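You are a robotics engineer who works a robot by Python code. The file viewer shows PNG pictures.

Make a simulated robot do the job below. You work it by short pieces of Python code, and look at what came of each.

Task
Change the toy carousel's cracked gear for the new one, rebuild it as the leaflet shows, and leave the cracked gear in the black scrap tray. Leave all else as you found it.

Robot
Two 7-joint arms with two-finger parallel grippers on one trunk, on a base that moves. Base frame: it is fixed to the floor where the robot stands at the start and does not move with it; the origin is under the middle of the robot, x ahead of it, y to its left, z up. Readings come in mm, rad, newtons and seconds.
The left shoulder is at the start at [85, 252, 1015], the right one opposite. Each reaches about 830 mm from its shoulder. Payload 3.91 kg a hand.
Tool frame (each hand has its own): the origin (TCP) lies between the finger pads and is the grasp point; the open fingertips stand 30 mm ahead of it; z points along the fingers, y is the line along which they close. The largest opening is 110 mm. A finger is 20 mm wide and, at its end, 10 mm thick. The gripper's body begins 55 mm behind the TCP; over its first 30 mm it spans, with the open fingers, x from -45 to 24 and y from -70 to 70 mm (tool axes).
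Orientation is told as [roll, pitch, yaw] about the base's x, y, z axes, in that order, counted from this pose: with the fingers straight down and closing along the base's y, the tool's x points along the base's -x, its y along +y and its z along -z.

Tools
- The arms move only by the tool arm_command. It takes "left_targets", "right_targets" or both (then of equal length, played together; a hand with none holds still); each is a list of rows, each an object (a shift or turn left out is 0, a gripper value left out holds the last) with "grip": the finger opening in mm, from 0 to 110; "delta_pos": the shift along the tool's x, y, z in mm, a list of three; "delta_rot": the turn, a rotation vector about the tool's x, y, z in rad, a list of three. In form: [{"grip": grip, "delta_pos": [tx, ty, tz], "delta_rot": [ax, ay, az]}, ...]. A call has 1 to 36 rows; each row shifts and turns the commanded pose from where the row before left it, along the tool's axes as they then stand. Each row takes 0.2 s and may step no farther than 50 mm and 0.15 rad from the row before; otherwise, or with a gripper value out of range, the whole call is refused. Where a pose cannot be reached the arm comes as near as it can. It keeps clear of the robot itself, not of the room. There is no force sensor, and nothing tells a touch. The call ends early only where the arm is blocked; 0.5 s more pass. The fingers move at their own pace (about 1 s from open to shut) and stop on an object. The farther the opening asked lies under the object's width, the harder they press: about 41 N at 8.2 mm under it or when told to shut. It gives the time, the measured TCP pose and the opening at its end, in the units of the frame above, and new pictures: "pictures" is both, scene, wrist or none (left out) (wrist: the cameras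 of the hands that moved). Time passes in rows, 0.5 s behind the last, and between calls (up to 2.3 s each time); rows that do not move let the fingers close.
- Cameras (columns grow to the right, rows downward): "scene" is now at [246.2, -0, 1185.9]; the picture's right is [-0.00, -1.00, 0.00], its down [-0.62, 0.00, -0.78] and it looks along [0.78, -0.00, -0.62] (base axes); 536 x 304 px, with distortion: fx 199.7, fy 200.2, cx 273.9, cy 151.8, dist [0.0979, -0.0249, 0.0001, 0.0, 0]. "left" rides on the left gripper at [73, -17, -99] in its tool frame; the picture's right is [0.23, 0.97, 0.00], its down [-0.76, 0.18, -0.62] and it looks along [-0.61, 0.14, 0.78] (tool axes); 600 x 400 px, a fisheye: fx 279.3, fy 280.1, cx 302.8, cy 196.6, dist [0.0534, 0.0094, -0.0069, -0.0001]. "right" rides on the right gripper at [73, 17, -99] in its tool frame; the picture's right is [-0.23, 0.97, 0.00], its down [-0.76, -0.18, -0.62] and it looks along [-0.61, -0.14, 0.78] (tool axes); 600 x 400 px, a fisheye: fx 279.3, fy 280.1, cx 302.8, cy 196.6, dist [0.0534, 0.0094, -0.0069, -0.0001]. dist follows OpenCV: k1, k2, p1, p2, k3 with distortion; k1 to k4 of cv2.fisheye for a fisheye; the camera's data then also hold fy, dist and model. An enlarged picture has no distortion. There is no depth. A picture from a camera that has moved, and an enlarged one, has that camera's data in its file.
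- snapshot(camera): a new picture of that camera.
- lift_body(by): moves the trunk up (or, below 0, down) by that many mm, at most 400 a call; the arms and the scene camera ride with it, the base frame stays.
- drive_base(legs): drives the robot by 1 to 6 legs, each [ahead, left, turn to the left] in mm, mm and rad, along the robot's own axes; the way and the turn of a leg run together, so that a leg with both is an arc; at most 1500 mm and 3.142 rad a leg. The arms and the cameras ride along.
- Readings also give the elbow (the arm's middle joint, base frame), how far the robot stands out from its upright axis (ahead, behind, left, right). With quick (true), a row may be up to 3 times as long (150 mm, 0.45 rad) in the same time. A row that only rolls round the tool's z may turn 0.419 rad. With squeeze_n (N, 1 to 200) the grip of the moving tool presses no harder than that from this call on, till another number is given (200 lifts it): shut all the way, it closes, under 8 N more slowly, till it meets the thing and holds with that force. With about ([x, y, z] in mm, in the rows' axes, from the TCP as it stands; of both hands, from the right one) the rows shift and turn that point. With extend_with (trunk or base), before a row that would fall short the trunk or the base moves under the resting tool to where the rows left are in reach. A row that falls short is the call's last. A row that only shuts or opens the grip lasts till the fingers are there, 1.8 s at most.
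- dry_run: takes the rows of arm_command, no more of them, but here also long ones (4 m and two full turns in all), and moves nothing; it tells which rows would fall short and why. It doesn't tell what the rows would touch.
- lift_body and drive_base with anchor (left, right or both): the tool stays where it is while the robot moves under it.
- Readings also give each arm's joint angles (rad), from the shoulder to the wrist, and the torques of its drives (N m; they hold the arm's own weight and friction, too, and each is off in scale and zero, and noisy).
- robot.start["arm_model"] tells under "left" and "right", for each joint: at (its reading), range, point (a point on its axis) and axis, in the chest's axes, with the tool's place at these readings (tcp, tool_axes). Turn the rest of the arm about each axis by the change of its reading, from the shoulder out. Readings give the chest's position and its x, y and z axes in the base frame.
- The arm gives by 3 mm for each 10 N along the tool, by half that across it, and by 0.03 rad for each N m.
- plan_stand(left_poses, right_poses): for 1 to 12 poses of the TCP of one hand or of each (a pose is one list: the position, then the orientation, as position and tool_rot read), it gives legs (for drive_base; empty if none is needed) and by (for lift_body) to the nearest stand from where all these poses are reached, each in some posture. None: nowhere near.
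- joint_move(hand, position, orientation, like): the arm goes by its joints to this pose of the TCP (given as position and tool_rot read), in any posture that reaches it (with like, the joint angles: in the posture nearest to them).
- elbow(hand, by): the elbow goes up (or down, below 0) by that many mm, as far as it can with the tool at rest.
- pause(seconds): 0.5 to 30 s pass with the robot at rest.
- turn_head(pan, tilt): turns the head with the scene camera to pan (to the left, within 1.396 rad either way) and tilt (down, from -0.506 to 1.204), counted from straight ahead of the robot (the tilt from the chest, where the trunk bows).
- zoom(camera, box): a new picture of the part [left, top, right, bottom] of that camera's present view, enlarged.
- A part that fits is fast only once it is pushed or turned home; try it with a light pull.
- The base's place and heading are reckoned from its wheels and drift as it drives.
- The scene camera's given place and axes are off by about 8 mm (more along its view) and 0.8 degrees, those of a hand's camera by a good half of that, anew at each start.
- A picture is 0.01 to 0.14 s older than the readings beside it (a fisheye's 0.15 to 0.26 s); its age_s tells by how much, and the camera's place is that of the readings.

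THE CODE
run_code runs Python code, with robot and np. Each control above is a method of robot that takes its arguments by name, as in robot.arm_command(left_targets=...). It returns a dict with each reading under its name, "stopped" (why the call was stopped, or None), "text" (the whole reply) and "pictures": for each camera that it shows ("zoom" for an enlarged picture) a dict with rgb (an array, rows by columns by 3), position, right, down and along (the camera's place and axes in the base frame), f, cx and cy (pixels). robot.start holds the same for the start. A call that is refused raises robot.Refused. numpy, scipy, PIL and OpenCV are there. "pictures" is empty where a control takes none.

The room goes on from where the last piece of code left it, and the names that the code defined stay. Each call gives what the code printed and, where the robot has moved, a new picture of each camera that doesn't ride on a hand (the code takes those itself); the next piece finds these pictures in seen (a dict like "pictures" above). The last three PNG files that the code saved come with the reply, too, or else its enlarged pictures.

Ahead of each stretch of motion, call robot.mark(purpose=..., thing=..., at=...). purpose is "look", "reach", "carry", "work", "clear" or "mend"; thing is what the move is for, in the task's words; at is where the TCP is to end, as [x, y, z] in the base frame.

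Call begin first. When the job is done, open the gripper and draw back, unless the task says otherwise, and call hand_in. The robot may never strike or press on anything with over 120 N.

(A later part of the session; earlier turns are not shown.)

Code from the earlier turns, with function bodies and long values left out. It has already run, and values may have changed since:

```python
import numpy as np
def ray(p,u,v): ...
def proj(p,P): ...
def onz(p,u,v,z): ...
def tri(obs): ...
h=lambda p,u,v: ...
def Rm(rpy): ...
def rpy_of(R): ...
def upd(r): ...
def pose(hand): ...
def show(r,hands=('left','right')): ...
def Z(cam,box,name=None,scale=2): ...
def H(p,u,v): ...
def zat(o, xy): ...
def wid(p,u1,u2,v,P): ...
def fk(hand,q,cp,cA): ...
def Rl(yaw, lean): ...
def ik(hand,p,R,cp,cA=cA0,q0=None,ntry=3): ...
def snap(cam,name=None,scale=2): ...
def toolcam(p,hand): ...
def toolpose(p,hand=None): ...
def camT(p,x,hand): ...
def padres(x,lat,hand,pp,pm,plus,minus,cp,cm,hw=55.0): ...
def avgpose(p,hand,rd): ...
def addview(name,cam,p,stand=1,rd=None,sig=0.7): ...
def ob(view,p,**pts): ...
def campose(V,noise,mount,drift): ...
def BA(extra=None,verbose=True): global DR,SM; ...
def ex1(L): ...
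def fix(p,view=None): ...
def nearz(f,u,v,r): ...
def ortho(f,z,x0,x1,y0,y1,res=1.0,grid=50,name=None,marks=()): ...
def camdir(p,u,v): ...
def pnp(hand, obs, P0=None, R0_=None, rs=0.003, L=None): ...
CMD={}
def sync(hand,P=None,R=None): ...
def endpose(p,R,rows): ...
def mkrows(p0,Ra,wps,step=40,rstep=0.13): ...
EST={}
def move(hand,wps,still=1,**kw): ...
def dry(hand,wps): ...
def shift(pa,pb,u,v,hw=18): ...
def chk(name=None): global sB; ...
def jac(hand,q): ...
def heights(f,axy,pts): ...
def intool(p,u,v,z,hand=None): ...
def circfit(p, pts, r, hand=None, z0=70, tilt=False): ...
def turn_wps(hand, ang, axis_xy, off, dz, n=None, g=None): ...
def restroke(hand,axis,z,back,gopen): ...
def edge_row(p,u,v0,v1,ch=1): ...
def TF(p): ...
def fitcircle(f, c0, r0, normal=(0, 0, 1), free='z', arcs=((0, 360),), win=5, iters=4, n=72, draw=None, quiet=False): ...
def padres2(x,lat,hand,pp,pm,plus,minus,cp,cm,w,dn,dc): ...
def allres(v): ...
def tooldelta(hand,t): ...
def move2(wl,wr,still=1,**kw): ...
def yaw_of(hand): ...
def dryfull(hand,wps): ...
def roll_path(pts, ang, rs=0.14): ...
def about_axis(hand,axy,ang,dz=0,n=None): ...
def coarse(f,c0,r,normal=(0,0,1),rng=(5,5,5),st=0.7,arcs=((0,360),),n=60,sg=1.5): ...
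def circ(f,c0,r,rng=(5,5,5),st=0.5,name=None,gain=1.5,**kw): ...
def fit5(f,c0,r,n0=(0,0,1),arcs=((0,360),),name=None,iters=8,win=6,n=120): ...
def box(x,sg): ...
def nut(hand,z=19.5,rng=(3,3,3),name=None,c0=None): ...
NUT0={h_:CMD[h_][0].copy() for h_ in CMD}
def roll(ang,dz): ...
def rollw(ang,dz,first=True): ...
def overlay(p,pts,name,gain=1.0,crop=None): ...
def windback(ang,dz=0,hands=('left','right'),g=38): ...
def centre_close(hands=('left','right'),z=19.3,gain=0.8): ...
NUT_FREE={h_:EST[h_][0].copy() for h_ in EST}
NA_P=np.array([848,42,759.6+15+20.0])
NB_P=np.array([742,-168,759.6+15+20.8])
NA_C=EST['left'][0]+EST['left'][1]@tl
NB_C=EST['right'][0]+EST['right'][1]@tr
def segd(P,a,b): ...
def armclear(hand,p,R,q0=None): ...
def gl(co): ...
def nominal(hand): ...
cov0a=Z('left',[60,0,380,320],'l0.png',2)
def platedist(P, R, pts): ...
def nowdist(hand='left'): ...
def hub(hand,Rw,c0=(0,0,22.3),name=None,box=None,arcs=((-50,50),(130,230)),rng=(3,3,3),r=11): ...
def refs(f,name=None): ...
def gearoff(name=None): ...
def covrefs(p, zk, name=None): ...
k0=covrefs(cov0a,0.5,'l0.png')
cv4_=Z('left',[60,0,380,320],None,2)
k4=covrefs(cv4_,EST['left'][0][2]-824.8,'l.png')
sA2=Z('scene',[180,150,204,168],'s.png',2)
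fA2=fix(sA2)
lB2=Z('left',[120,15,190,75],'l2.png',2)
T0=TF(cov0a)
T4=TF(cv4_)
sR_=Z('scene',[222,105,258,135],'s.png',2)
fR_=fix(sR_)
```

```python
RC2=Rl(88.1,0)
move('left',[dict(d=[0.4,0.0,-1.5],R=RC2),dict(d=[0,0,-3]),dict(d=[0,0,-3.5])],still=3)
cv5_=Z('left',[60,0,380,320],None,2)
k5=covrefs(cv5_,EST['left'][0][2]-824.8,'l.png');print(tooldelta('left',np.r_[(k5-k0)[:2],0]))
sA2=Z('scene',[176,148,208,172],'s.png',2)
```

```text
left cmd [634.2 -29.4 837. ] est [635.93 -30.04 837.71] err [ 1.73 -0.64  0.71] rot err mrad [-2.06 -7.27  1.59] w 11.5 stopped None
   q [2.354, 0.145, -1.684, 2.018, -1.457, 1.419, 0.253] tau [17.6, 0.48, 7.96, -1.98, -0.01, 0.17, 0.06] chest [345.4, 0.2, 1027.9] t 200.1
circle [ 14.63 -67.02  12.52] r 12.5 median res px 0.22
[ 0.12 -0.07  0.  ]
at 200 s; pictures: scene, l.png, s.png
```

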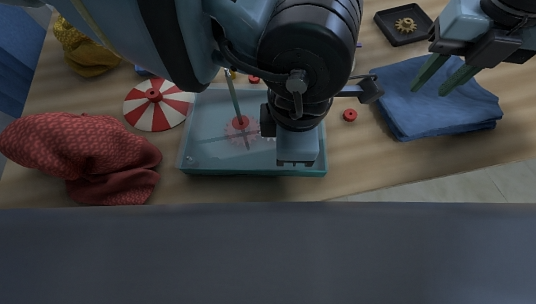

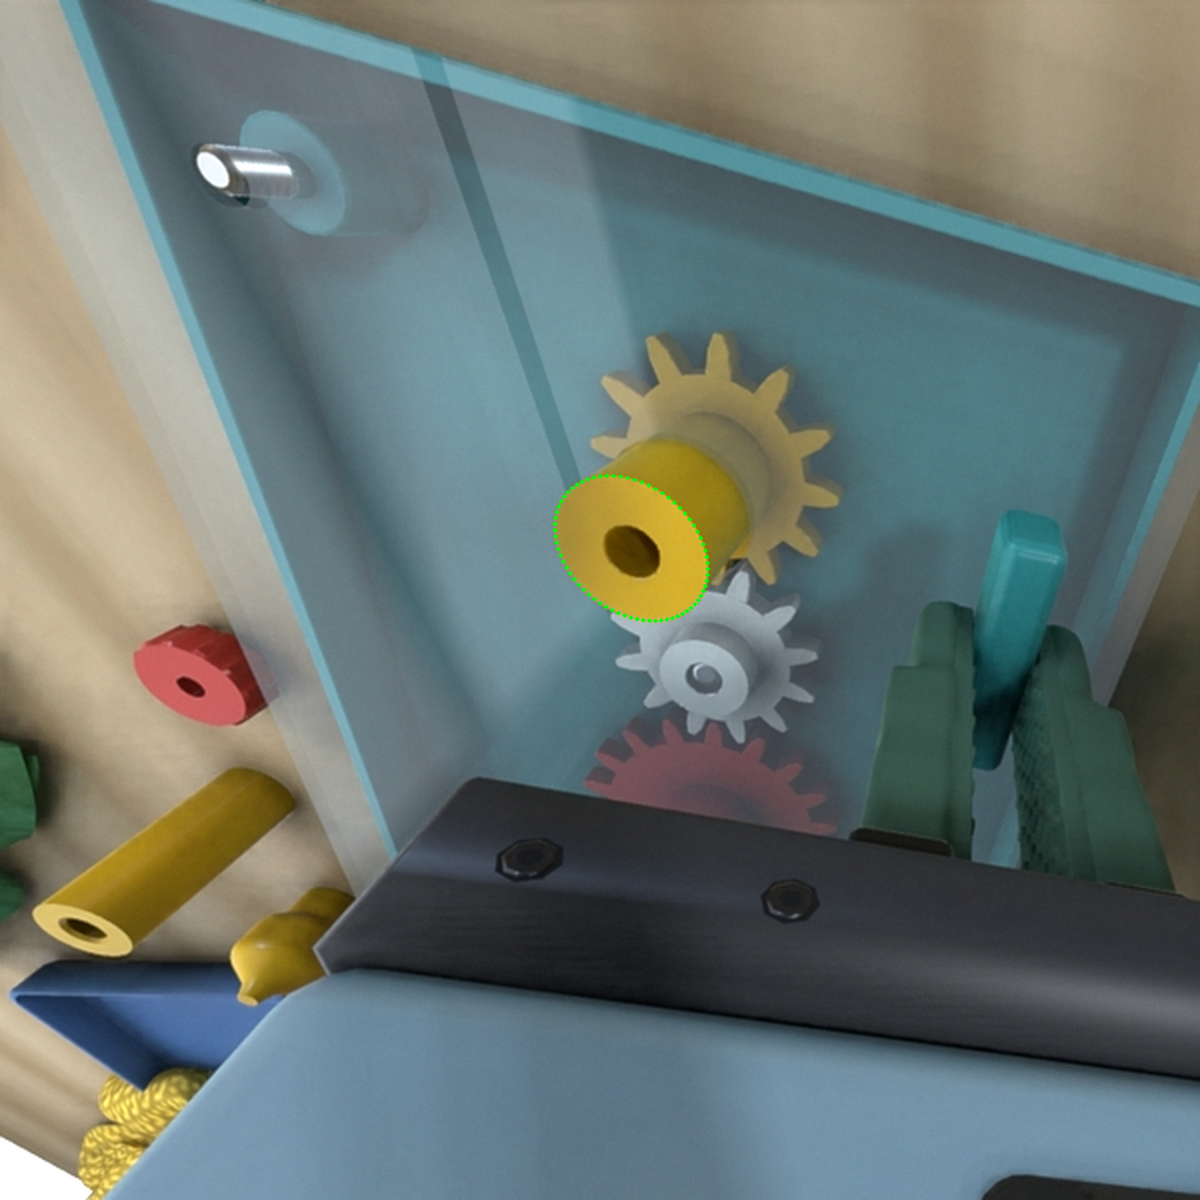

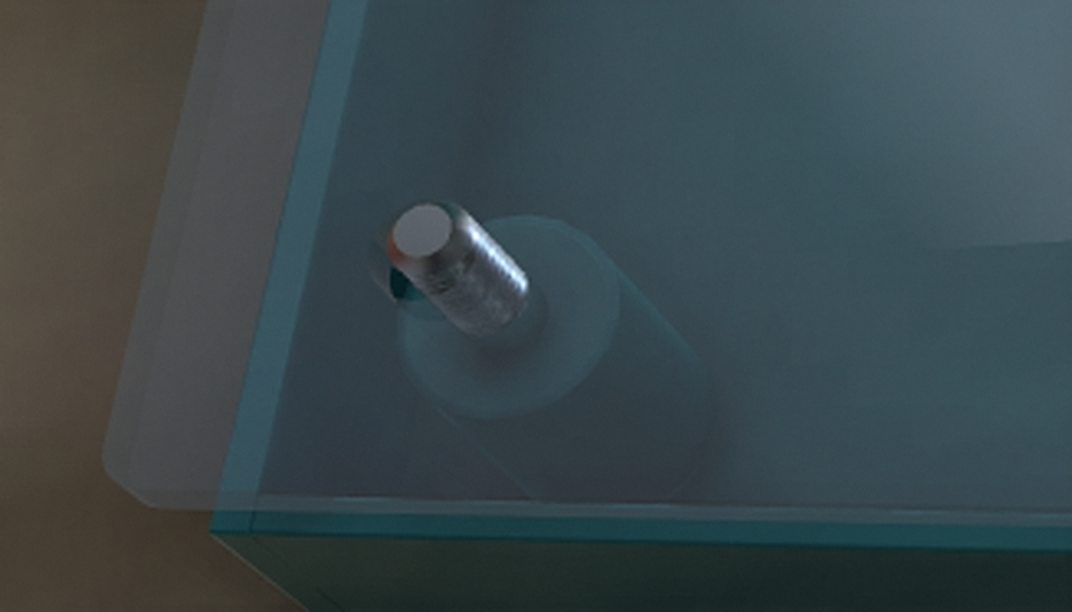

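```python
move('left',[dict(d=[0.1,0.1,-4.5]),dict(d=[0,0.1,-4.5]),dict(d=[0,0,-3.0])],still=3)
cv6_=Z('left',[60,0,380,320],None,2)
k6=covrefs(cv6_,EST['left'][0][2]-824.8,'l.png');print(k6-k0)
sA2=Z('scene',[170,120,260,185],'s.png',2)
```

```text
left cmd [634.3 -29.2 825. ] est [635.78 -29.57 827.25] err [ 1.48 -0.37  2.25] rot err mrad [ 10.52 -19.39   2.22] w 11.5 stopped None
   q [2.346, 0.136, -1.703, 2.021, -1.485, 1.415, 0.265] tau [15.53, 0.66, 5.66, -2.03, 0.14, 0.27, 0.07] chest [344.9, -0.1, 1028.0] t 201.4
circle [ 14.37 -67.78   4.96] r 12.5 median res px 0.21
[-0.19 -0.87  3.72]
at 201 s; pictures: scene, l.png, s.png
```

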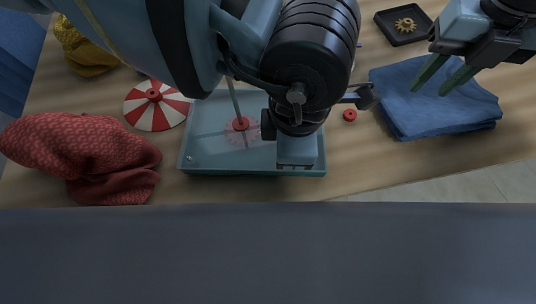

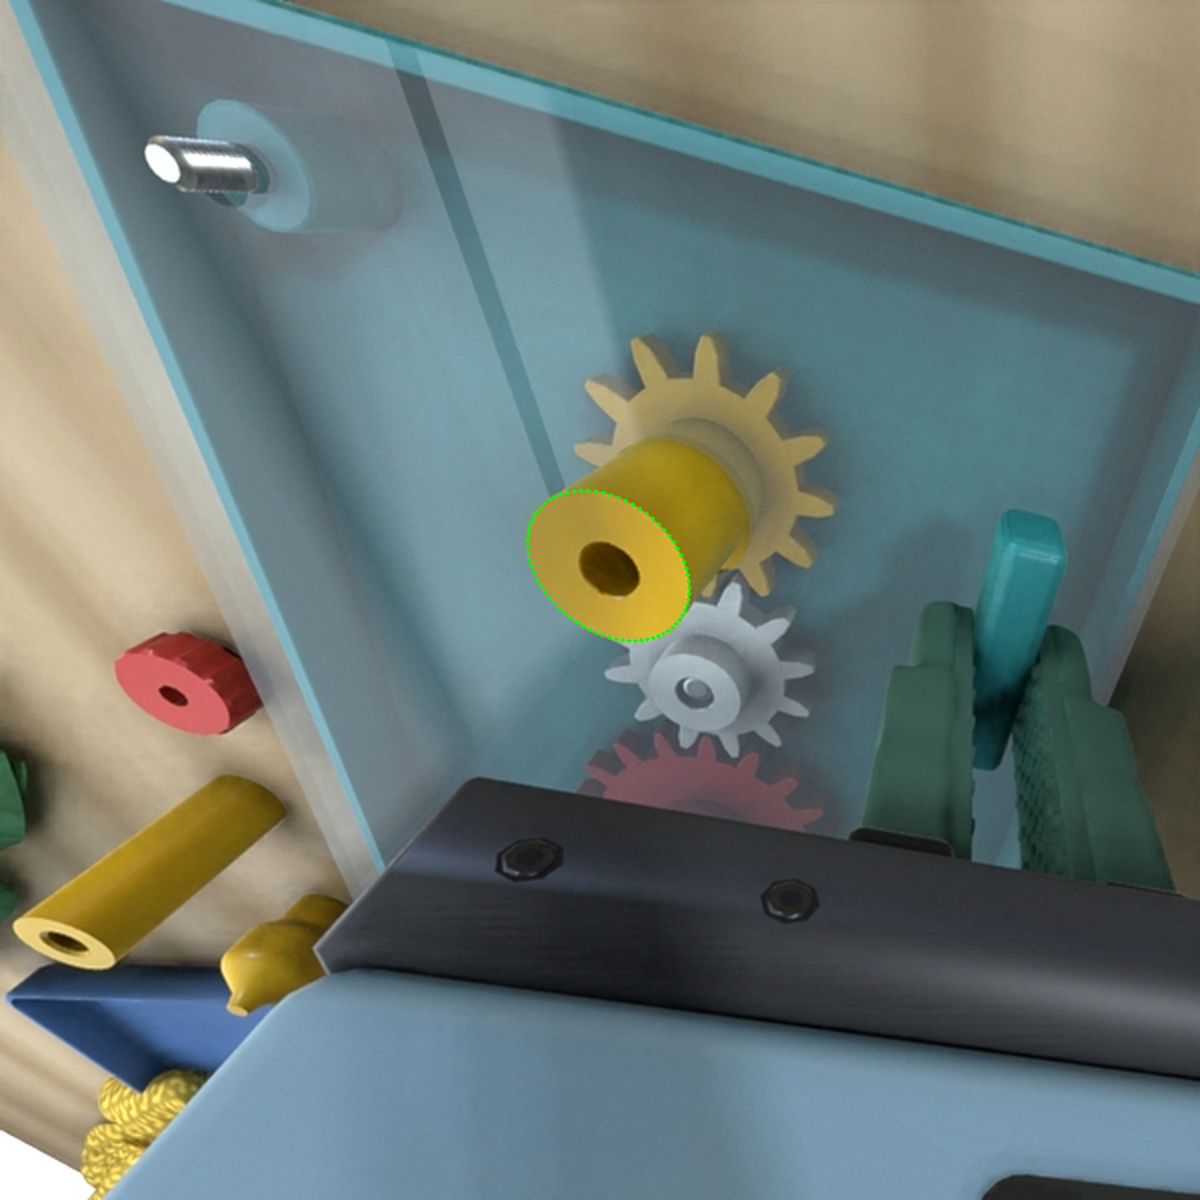

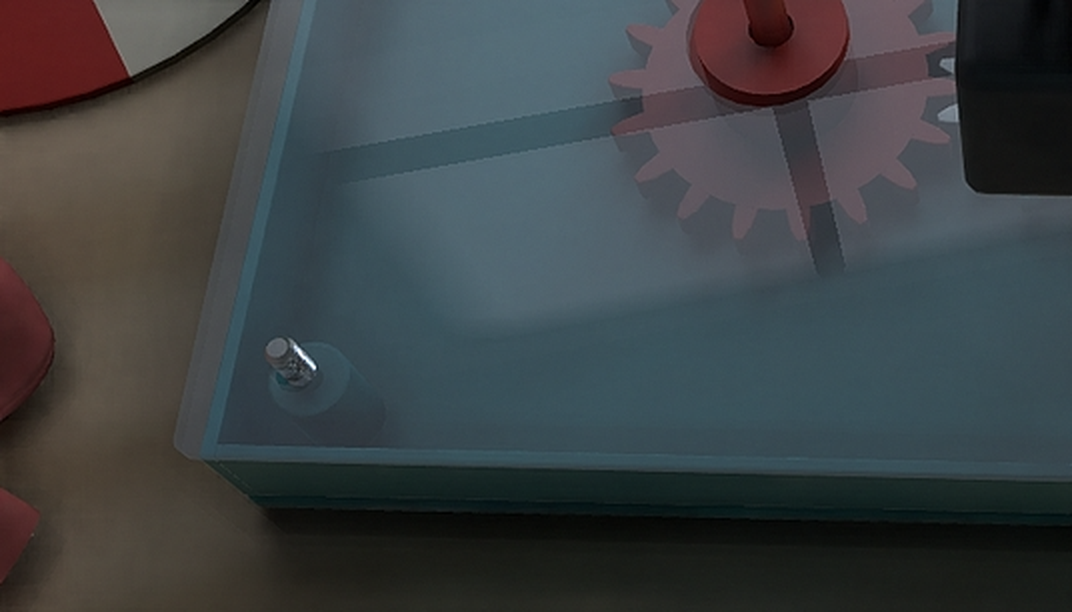

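```python
sA2=Z('scene',[180,150,204,168],'s.png',2);fA2=fix(sA2)
lB2=Z('left',[80,20,140,80],'l2.png',2);TB2=TF(lB2)
sR_=Z('scene',[222,105,258,135],'s2.png',2)
```

```text
at 201 s; pictures: s.png, l2.png, s2.png
```

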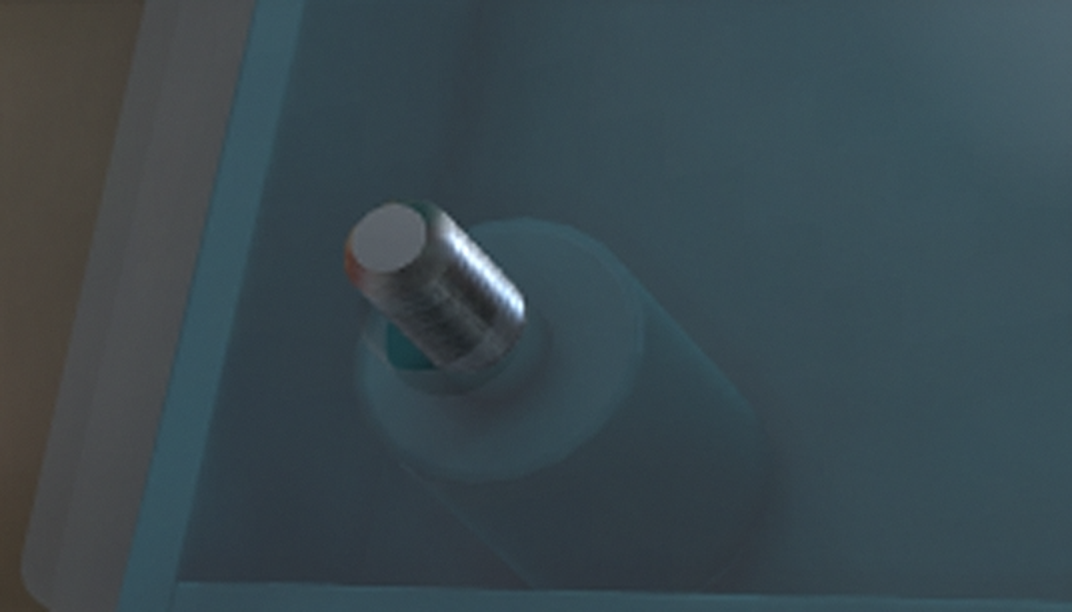

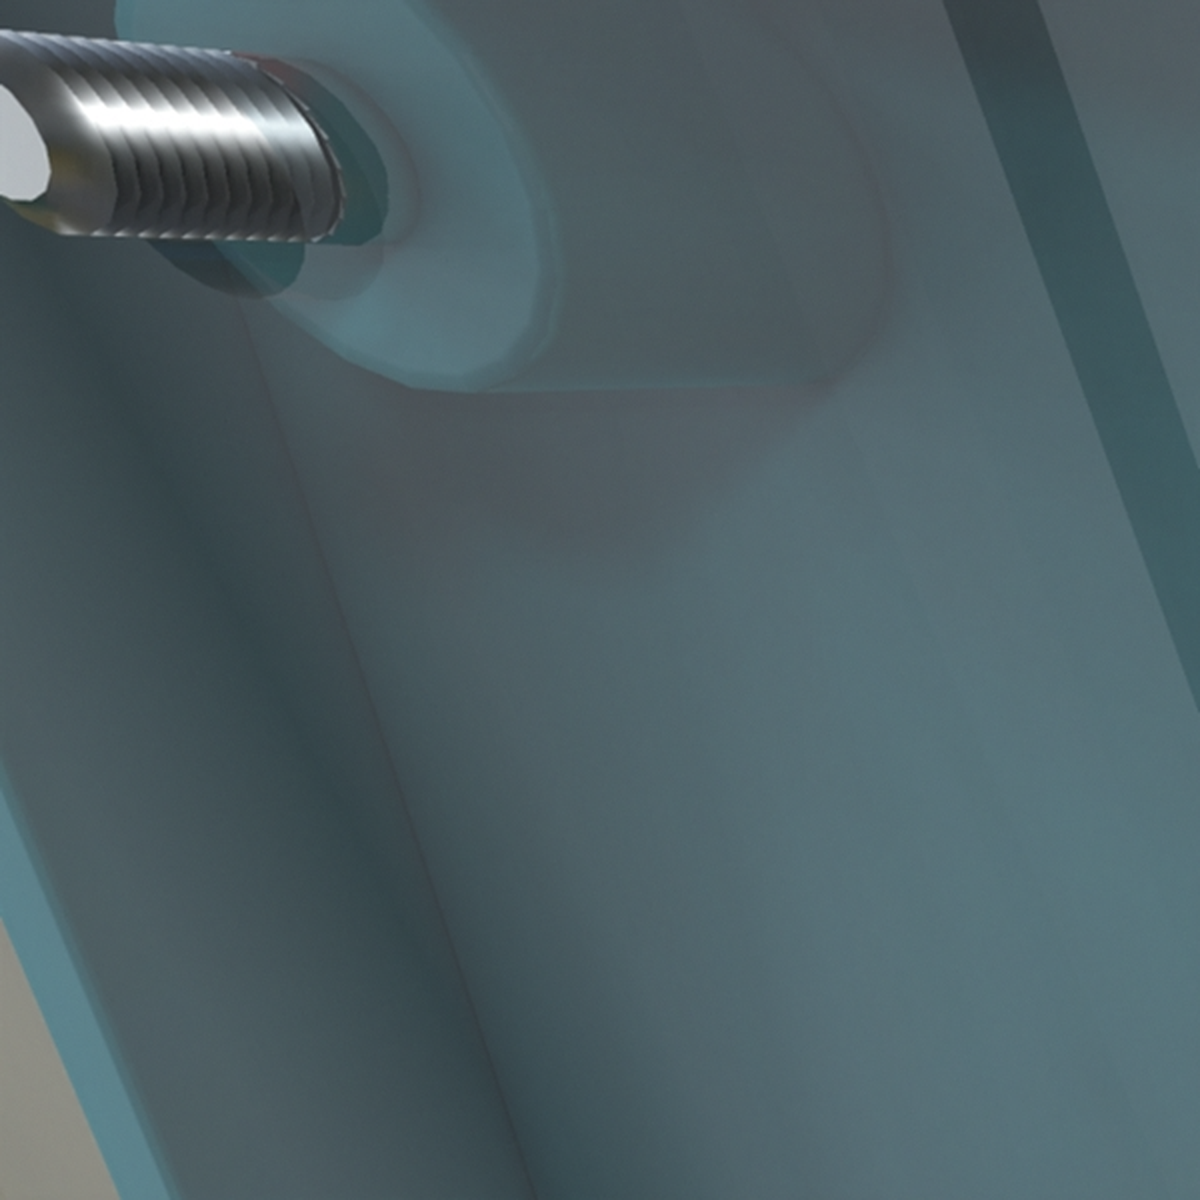

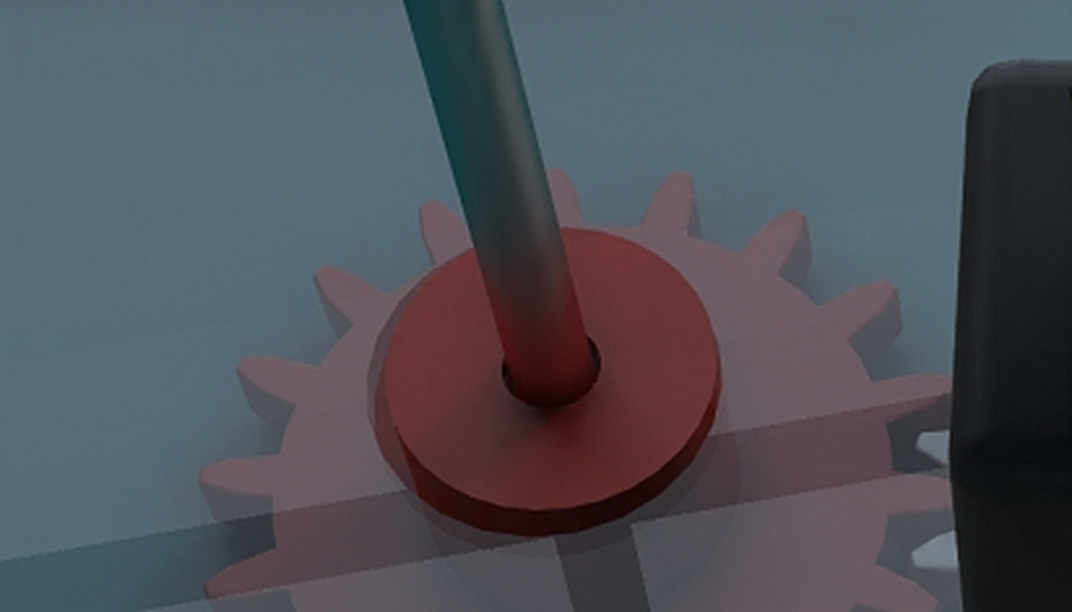

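```python
robot.mark(purpose='work',thing='clear cover',at=[635.5,-30.3,825.5])
RC3=Rl(87.9,0)
move('left',[dict(d=[0.15,-0.6,1.5],R=RC3),dict(d=[0.1,-0.5,0]),dict(d=[0,0,-1.5])],still=3)
cv7_=Z('left',[60,0,380,320],None,2)
k7=covrefs(cv7_,EST['left'][0][2]-824.8,'l.png');print(k7-k0)
sA2=Z('scene',[180,150,204,168],'s.png',2)
lB2=Z('left',[70,10,130,70],'l2.png',2)
```

```text
left cmd [634.55 -30.3  825.  ] est [635.51 -29.73 826.66] err [0.96 0.57 1.66] rot err mrad [-0.89 -0.86  5.75] w 11.5 stopped None
   q [2.334, 0.141, -1.702, 2.016, -1.482, 1.407, 0.253] tau [16.0, -0.33, 6.76, -1.36, -0.11, -0.13, -0.01] chest [345.2, 0.3, 1028.0] t 202.7
circle [ 14.37 -67.08   1.11] r 12.5 median res px 0.03
[-0.2  -0.17 -0.13]
at 203 s; pictures: scene, l.png, s.png, l2.png
```

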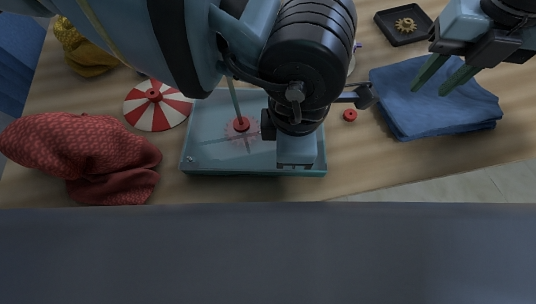

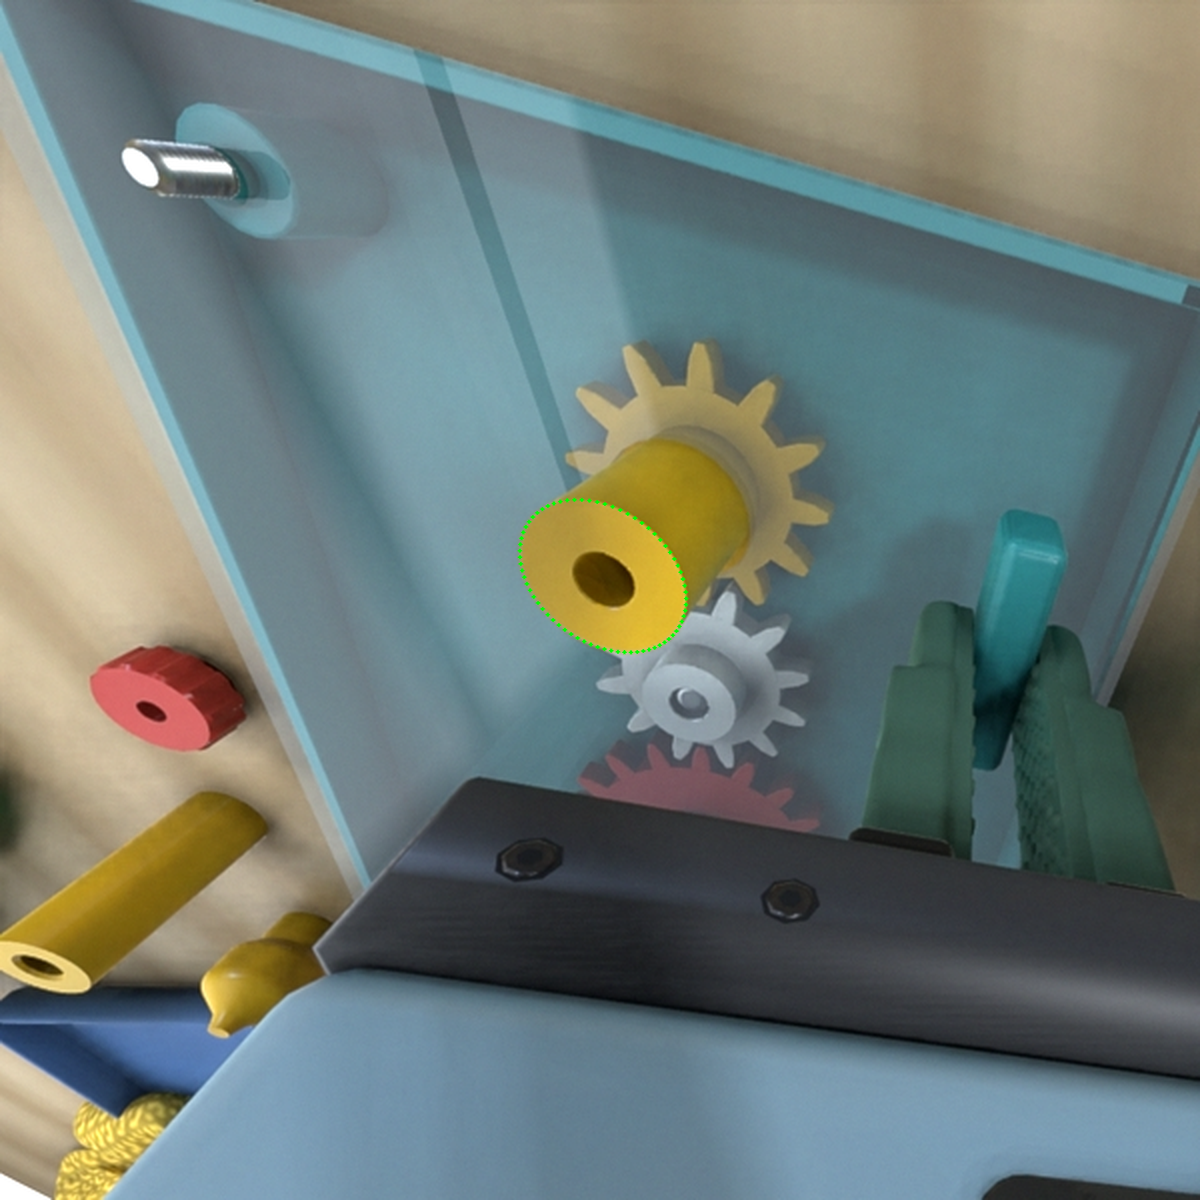

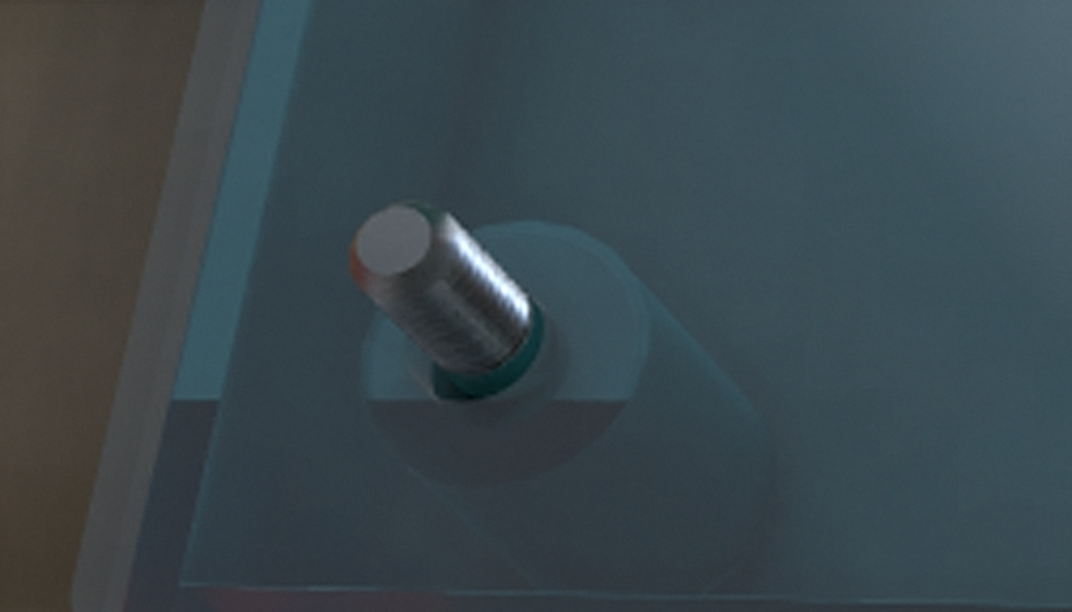

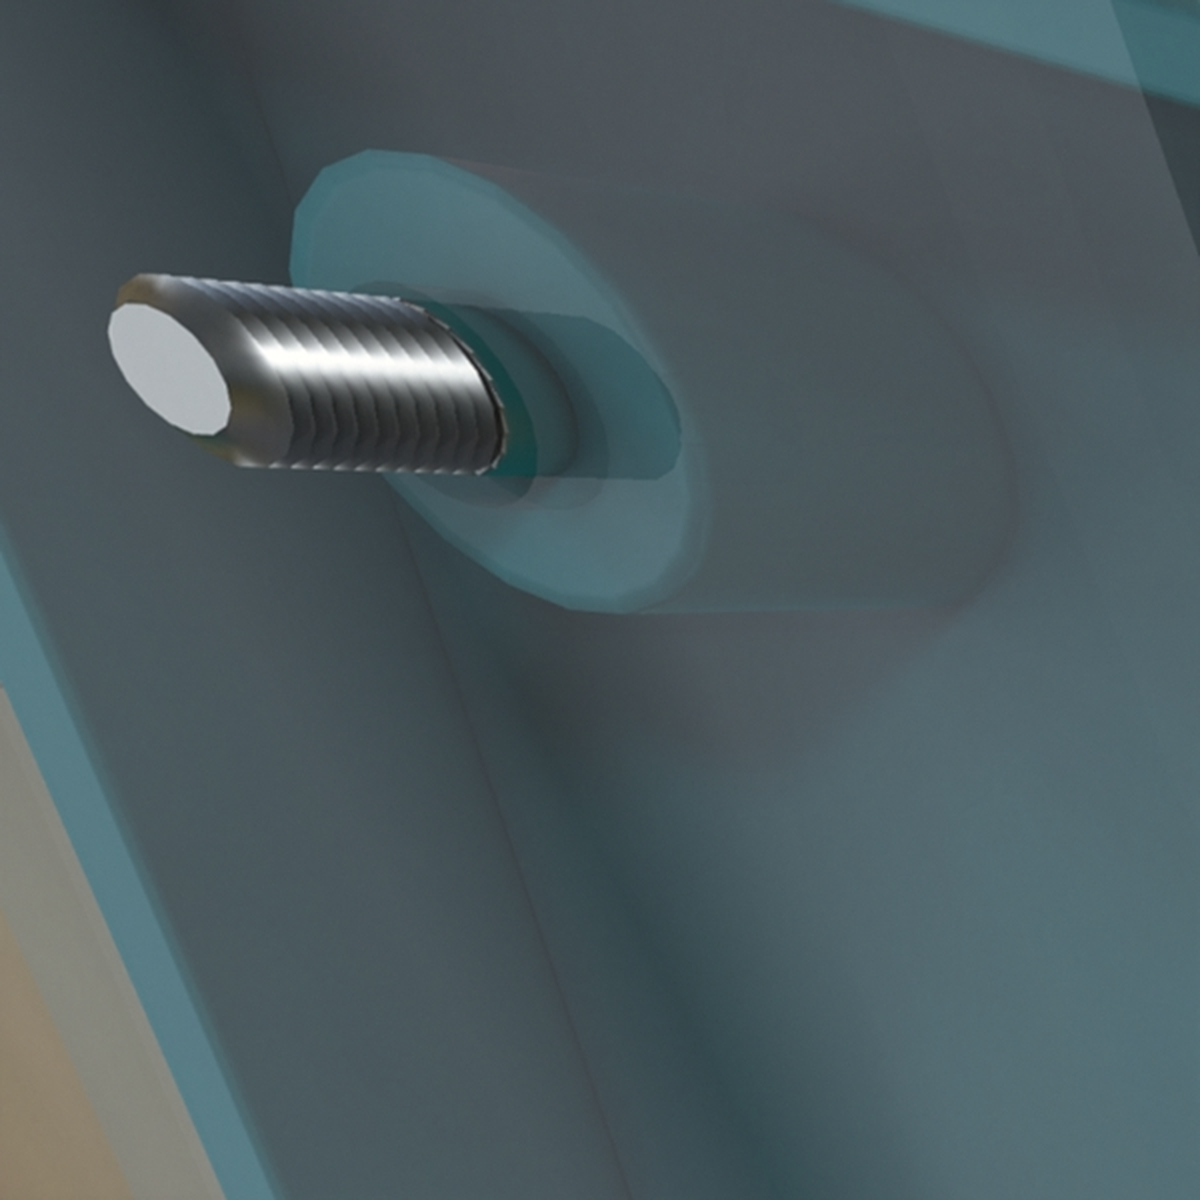

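```python
robot.mark(purpose='clear',thing='clear cover',at=[640,-30,872])
move('left',[dict(d=[0,0,0.8],g=20),dict(g=30),dict(d=[0,0,16]),dict(d=[5,0,30],step=32)],still=0)
print(NA_P,NB_P,NA_C,NB_C,NUT0,NUT_FREE)
RA1=Rl(247,0);RB1=Rl(235,0)
wl=[dict(p=[720,-28,885],R=Rl(92,0),step=45),dict(p=[790,-15,885],R=Rl(125,0),step=45,rstep=.145),dict(p=[849,38,870],R=Rl(225,0),rstep=.145),dict(p=[849,41.6,825],R=RA1,rstep=.145,g=38)]
dryfull('left',wl)
wr=[dict(n=11),dict(p=[741,-185,865],R=Rl(218,0),rstep=.145),dict(p=[741,-168.3,826],R=RB1,rstep=.145,g=38)]
dryfull('right',wr)
```

```text
left cmd [639.55 -30.3  871.8 ] est [639.46 -27.42 872.95] err [-0.09  2.88  1.15] rot err mrad [-2.98 -8.03 -2.55] w 30.5 stopped None
   q [2.4, 0.164, -1.614, 2.002, -1.386, 1.475, 0.215] tau [16.68, 0.18, 7.01, -2.53, 0.01, 0.06, -0.06] chest [345.2, 0.2, 1027.9] t 204.4
[848.   42.  794.6] [ 742.  -168.   795.4] [848.88  41.55 774.3 ] [ 740.75 -168.31  774.98] {'left': array([628.35, 149.31, 827.05]), 'right': array([766.99, -84.62, 828.95])} {'left': array([632.2 , 150.68, 834.26]), 'right': array([766.41, -84.64, 833.88])}
22 every row is in reach
21 every row is in reach
at 204 s; pictures: scene
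```

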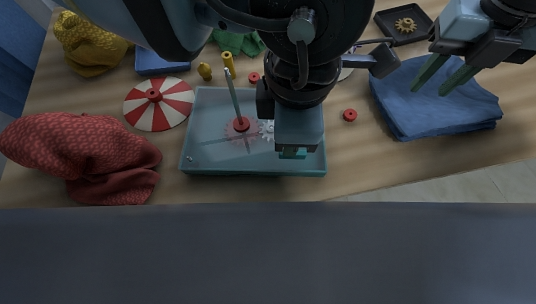

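```python
robot.mark(purpose='reach',thing='red nuts',at=[849,41.6,794])
sync('right',EST['right'][0]*0+CMD['right'][0],CMD['right'][1])
move2(wl,wr,still=3)
la_=Z('left',[220,30,400,210],None,2);ra_=Z('right',[200,30,380,210],None,2)
cA=circ(fix(la_),NA_C,13.15,rng=(4,4,3),name='l.png');cB=circ(fix(ra_),NB_C,13.15,rng=(4,4,3),name='r.png')
```

```text
left cmd [849.   41.6 825. ] est [850.61  42.38 823.47] err [ 1.61  0.78 -1.53] rot err mrad [-0.01 -1.6  -0.08] w 38.4 stopped None
   q [2.386, 0.215, -1.895, 1.375, -1.314, 1.342, 2.265] tau [21.61, 0.2, 7.11, -2.82, 0.05, 0.06, -0.07] chest [344.0, 0.2, 1027.8] t 209.6
right cmd [ 741.  -168.3  826. ] est [ 740.69 -168.62  826.92] err [-0.31 -0.32  0.92] rot err mrad [-4.02  5.36 -0.47] w 38.4 stopped None
   q [2.267, 0.74, -1.681, 2.028, 1.611, -1.501, -2.815] tau [13.61, -0.36, 8.12, -1.39, 0.01, -0.04, 0.02] chest [344.0, 0.2, 1027.8] t 209.6
circle [848.05  42.18 773.23] r 13.15 median res px 0.08
circle [ 740.47 -168.08  774.88] r 13.15 median res px 0.09
at 210 s; pictures: scene, l.png, r.png
```

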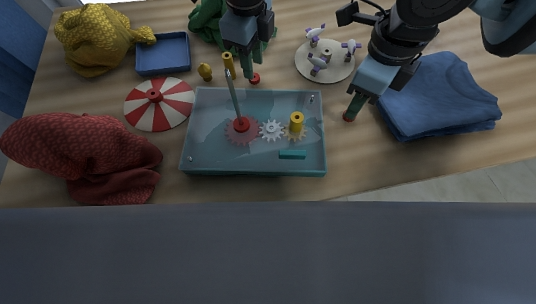

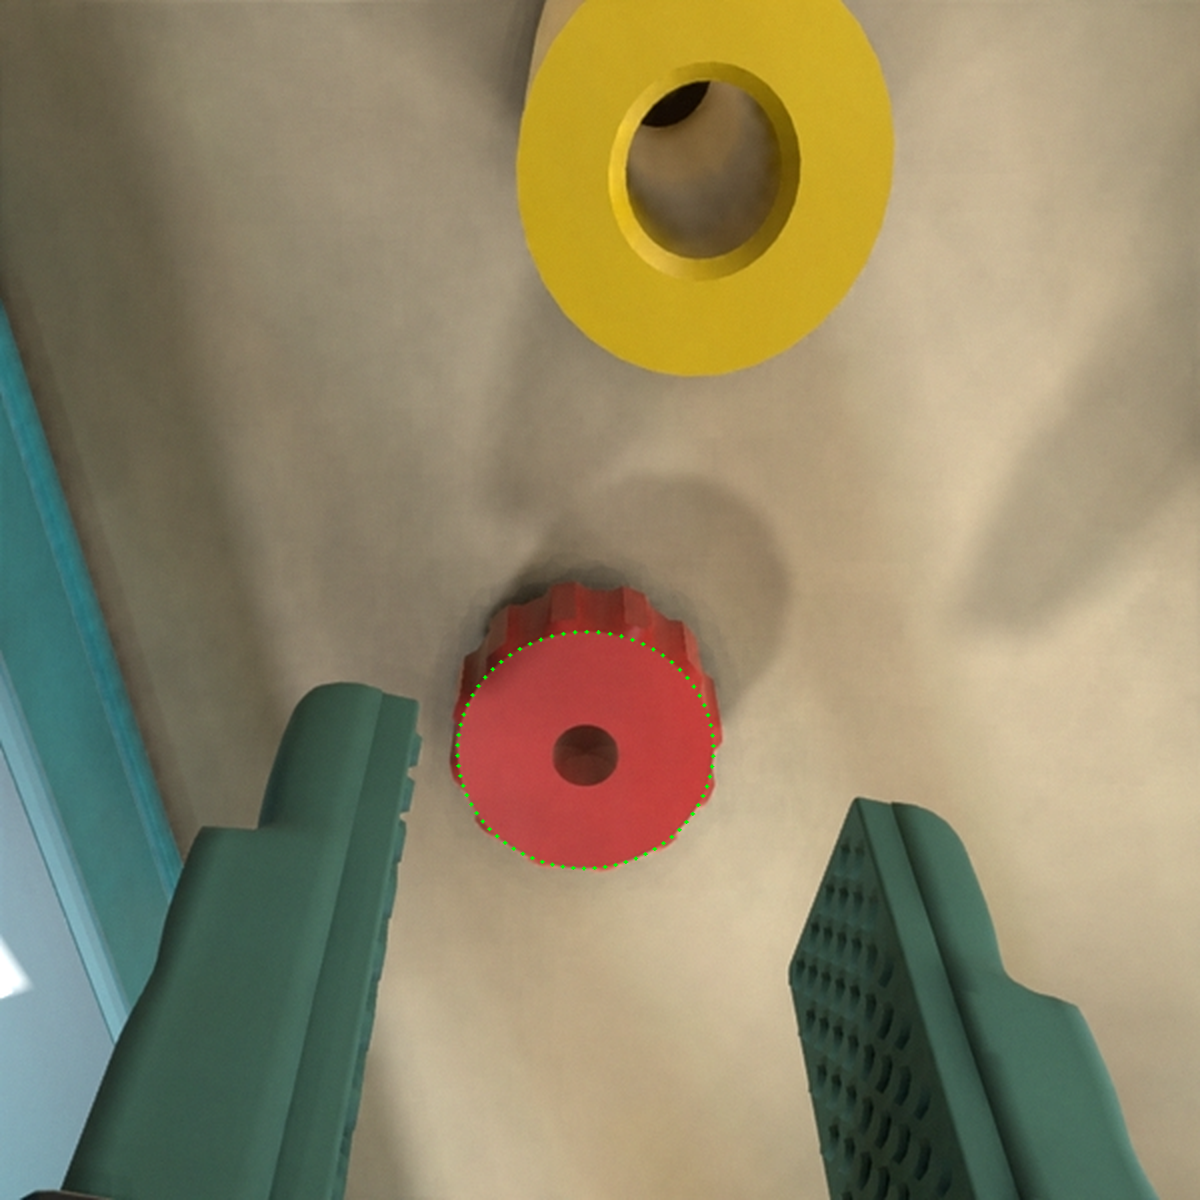

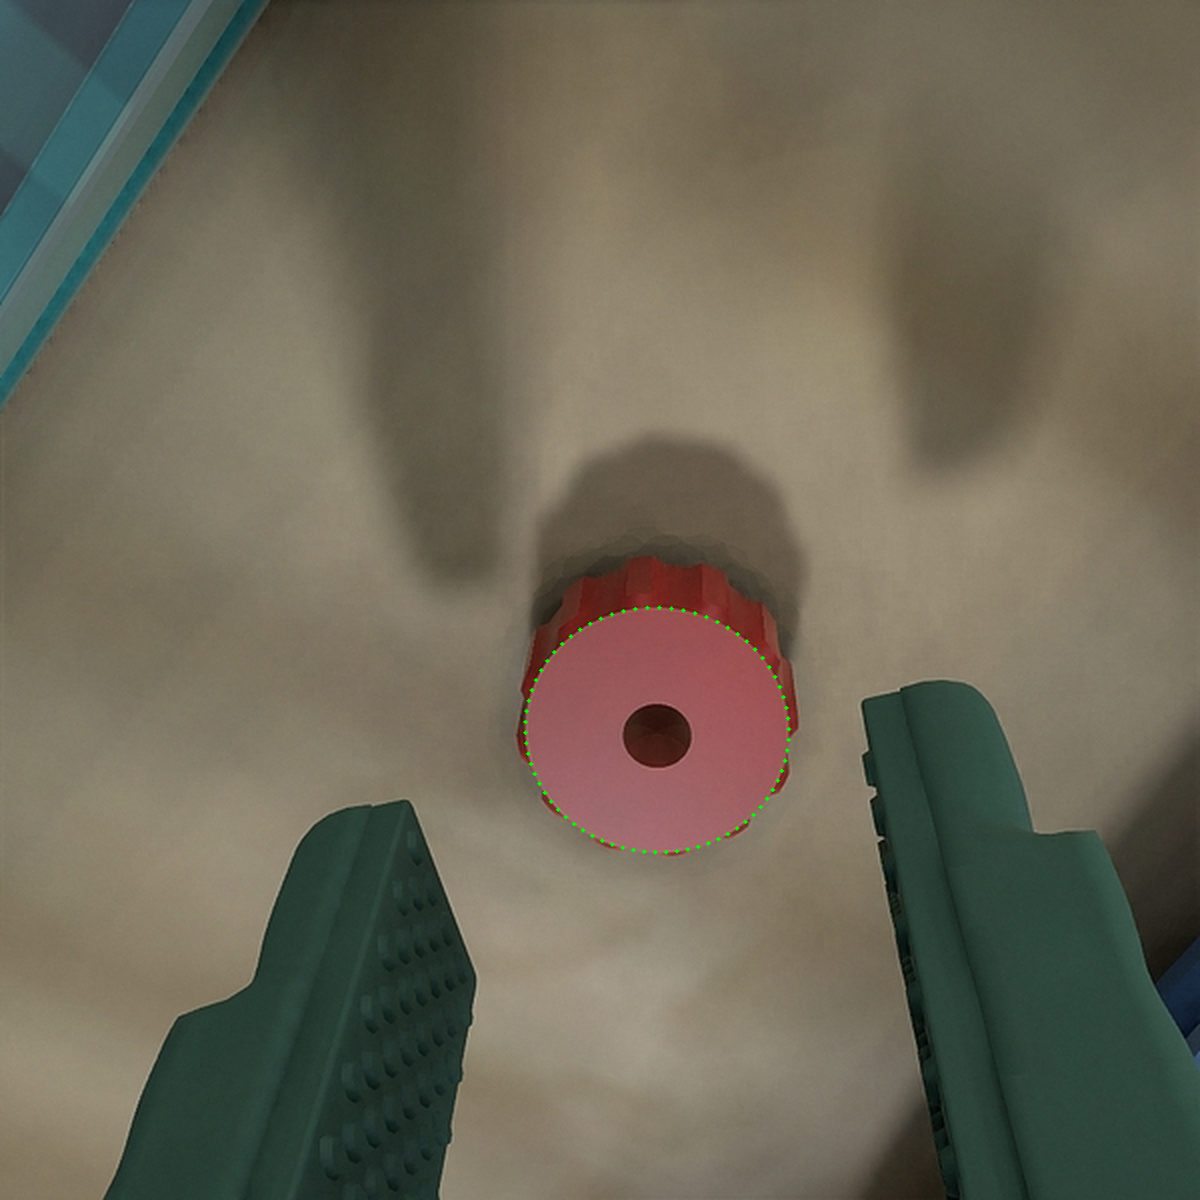

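```python
dl=cA+[0,0,19.5]-EST['left'][0];dr=cB+[0,0,19.5]-EST['right'][0]
move2([dict(d=dl*[1,1,.6]),dict(d=dl*[0,0,.4])],[dict(d=dr*[1,1,.6]),dict(d=dr*[0,0,.4])],still=3)
wcc=centre_close(z=19.5,gain=0.9);print(wcc)
```

```text
left cmd [846.44  41.4  794.25] est [847.95  43.47 793.92] err [ 1.52  2.07 -0.33] rot err mrad [-1.13 -2.91 -0.65] w 38.4 stopped None
   q [2.34, 0.216, -1.92, 1.386, -1.353, 1.297, 2.278] tau [21.11, -0.83, 7.26, -2.46, 0.06, 0.07, -0.04] chest [344.0, 0.2, 1027.8] t 210.7
right cmd [ 740.77 -167.77  793.47] est [ 740.89 -169.11  794.71] err [ 0.12 -1.34  1.24] rot err mrad [-3.81  5.52 -1.13] w 38.4 stopped None
   q [2.208, 0.737, -1.709, 2.026, 1.543, -1.459, -2.808] tau [13.99, 0.03, 8.18, -0.44, 0.12, -0.02, 0.01] chest [344.0, 0.2, 1027.8] t 210.7
circle [-1.39  0.74 19.96] r 13.15 median res px 0.09
circle [ 1.04  0.48 20.71] r 13.15 median res px 0.07
{'left': [{'d': array([ 0.13, -1.41, -0.42])}, {'g': 0}], 'right': [{'d': array([ 0.89,  0.52, -1.09])}, {'g': 0}]}
at 211 s; pictures: scene, z1.png, z2.png
```

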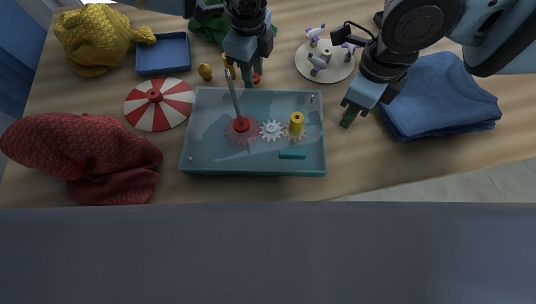

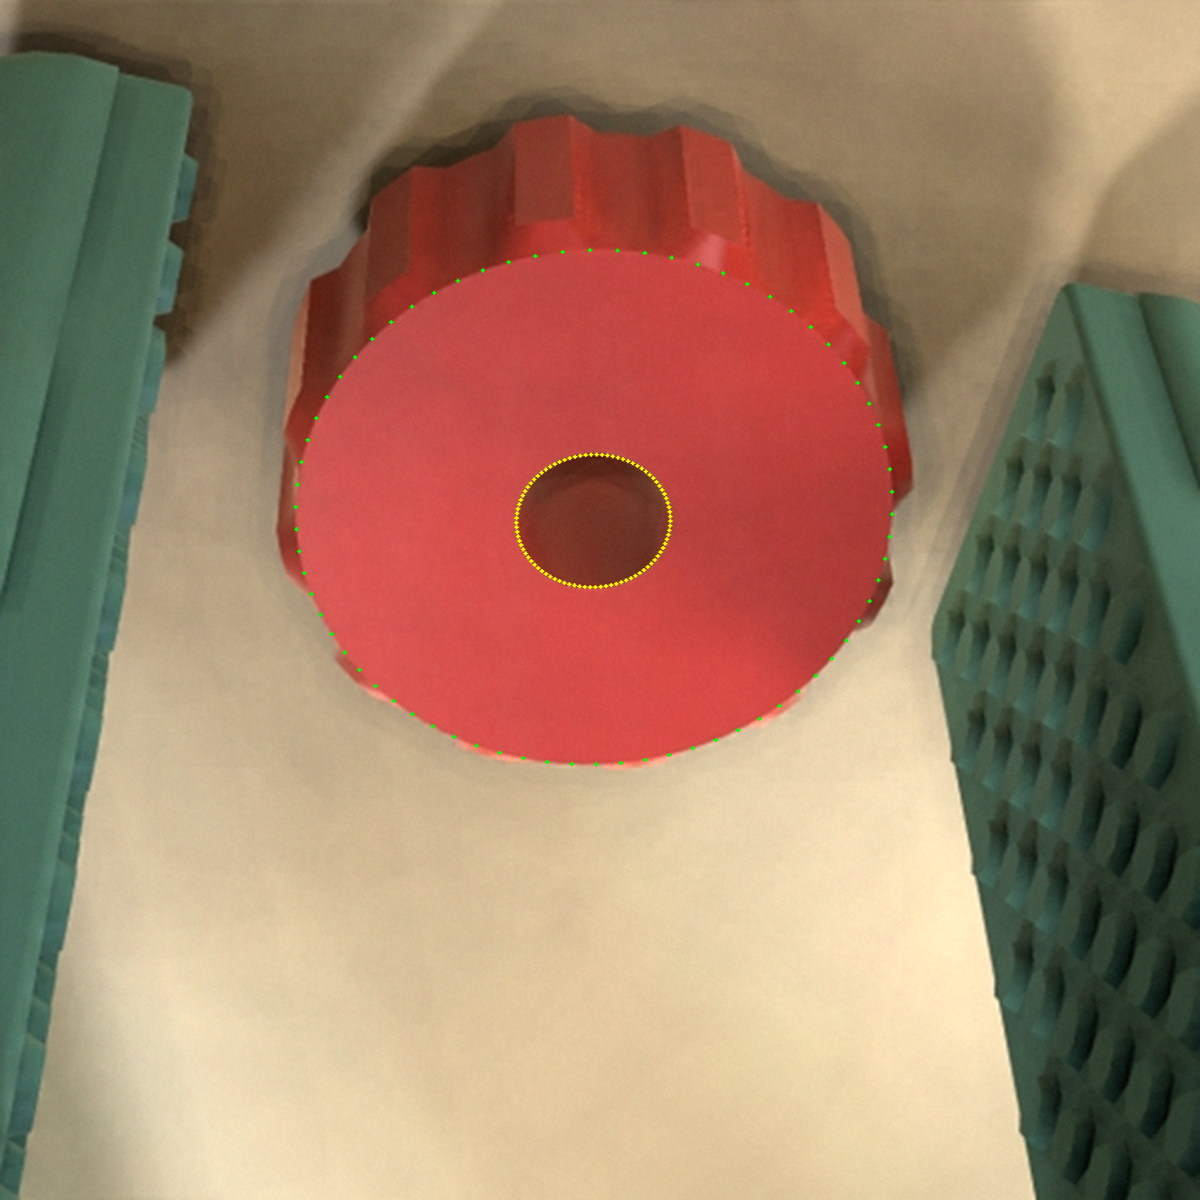

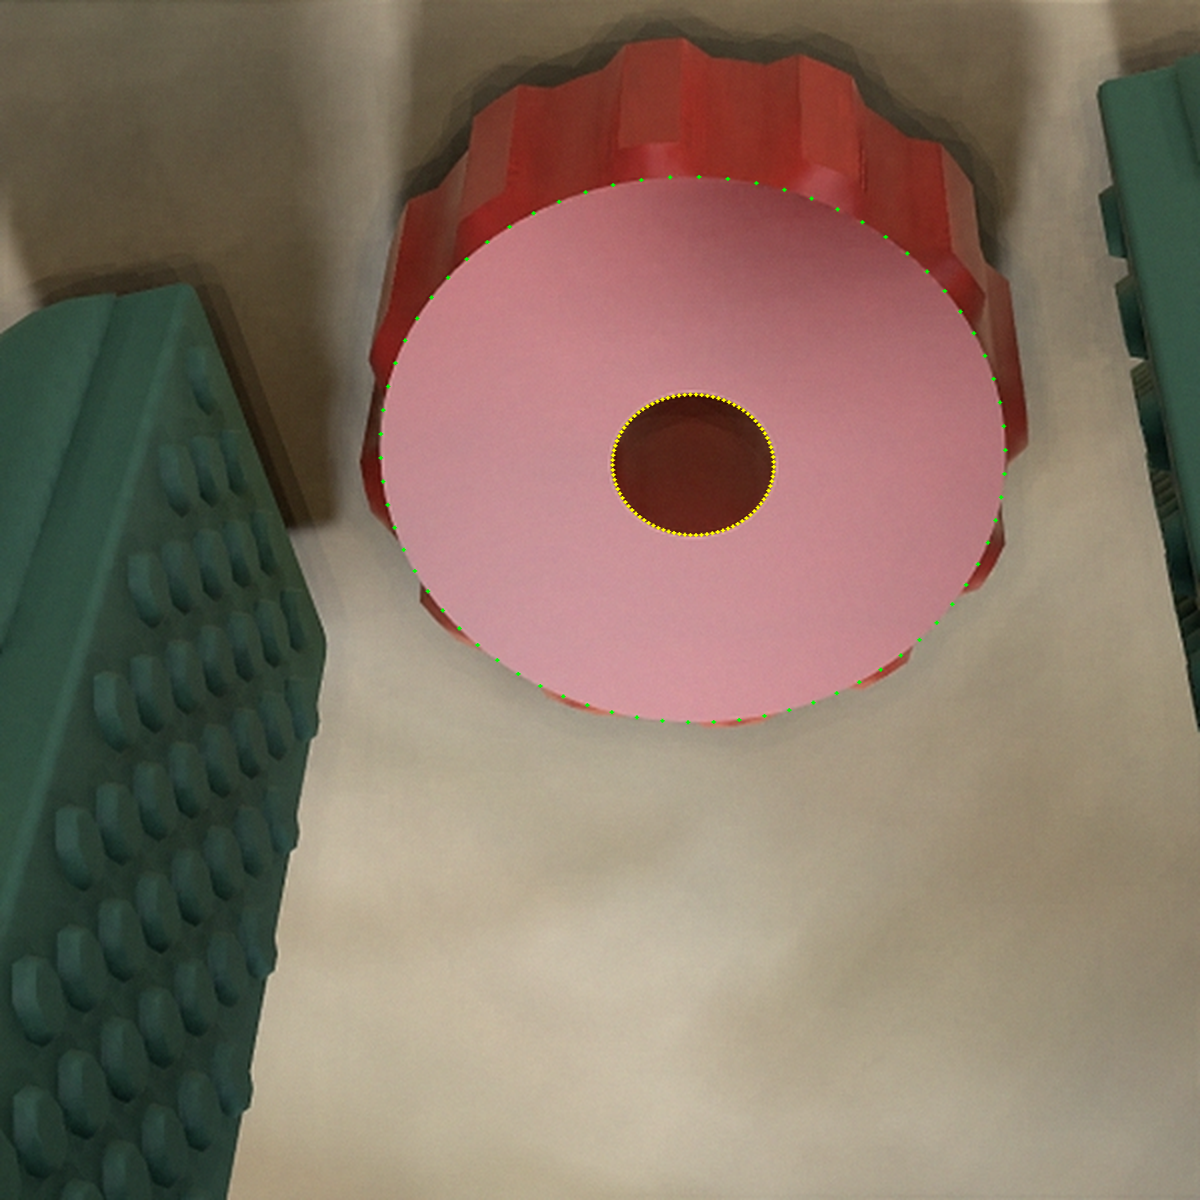

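```python
move2(wcc['left'],wcc['right'],still=1)
robot.mark(purpose='carry',thing='red nuts',at=[631,150,834])
wl=[dict(d=[0,0,15]),dict(d=[-5,0,62],step=35),dict(p=[815,110,888],step=45),dict(p=[770,170,892],step=45),dict(p=[700,190,892],step=40),dict(p=[650,172,892],step=35),dict(p=[631,151,890],step=20)]
wr=[dict(d=[0,0,15]),dict(d=[0,0,55],step=30),dict(p=[750,-140,885],step=25),dict(p=[766.5,-84,890],step=20)]
dryfull('left',wl+[dict(p=[631,150,828])]);dryfull('right',wr+[dict(p=[766.5,-84,828])])
```

```text
left cmd [846.57  39.99 793.84] est [847.89  41.29 793.71] err [ 1.32  1.31 -0.13] rot err mrad [-0.51 -1.68 -2.07] w 24.9 stopped None
   q [2.34, 0.211, -1.92, 1.381, -1.351, 1.297, 2.279] tau [21.22, 0.01, 7.03, -2.7, 0.04, 0.0, -0.03] chest [344.0, 0.2, 1027.8] t 211.6
right cmd [ 741.66 -167.25  792.38] est [ 741.51 -168.54  792.51] err [-0.15 -1.29  0.14] rot err mrad [-2.72  4.73 -1.31] w 24.8 stopped None
   q [2.204, 0.733, -1.709, 2.021, 1.539, -1.457, -2.808] tau [13.58, -0.28, 8.01, -0.82, 0.06, 0.01, 0.01] chest [344.0, 0.2, 1027.8] t 211.6
15 every row is in reach
10 every row is in reach
at 212 s; pictures: scene
```

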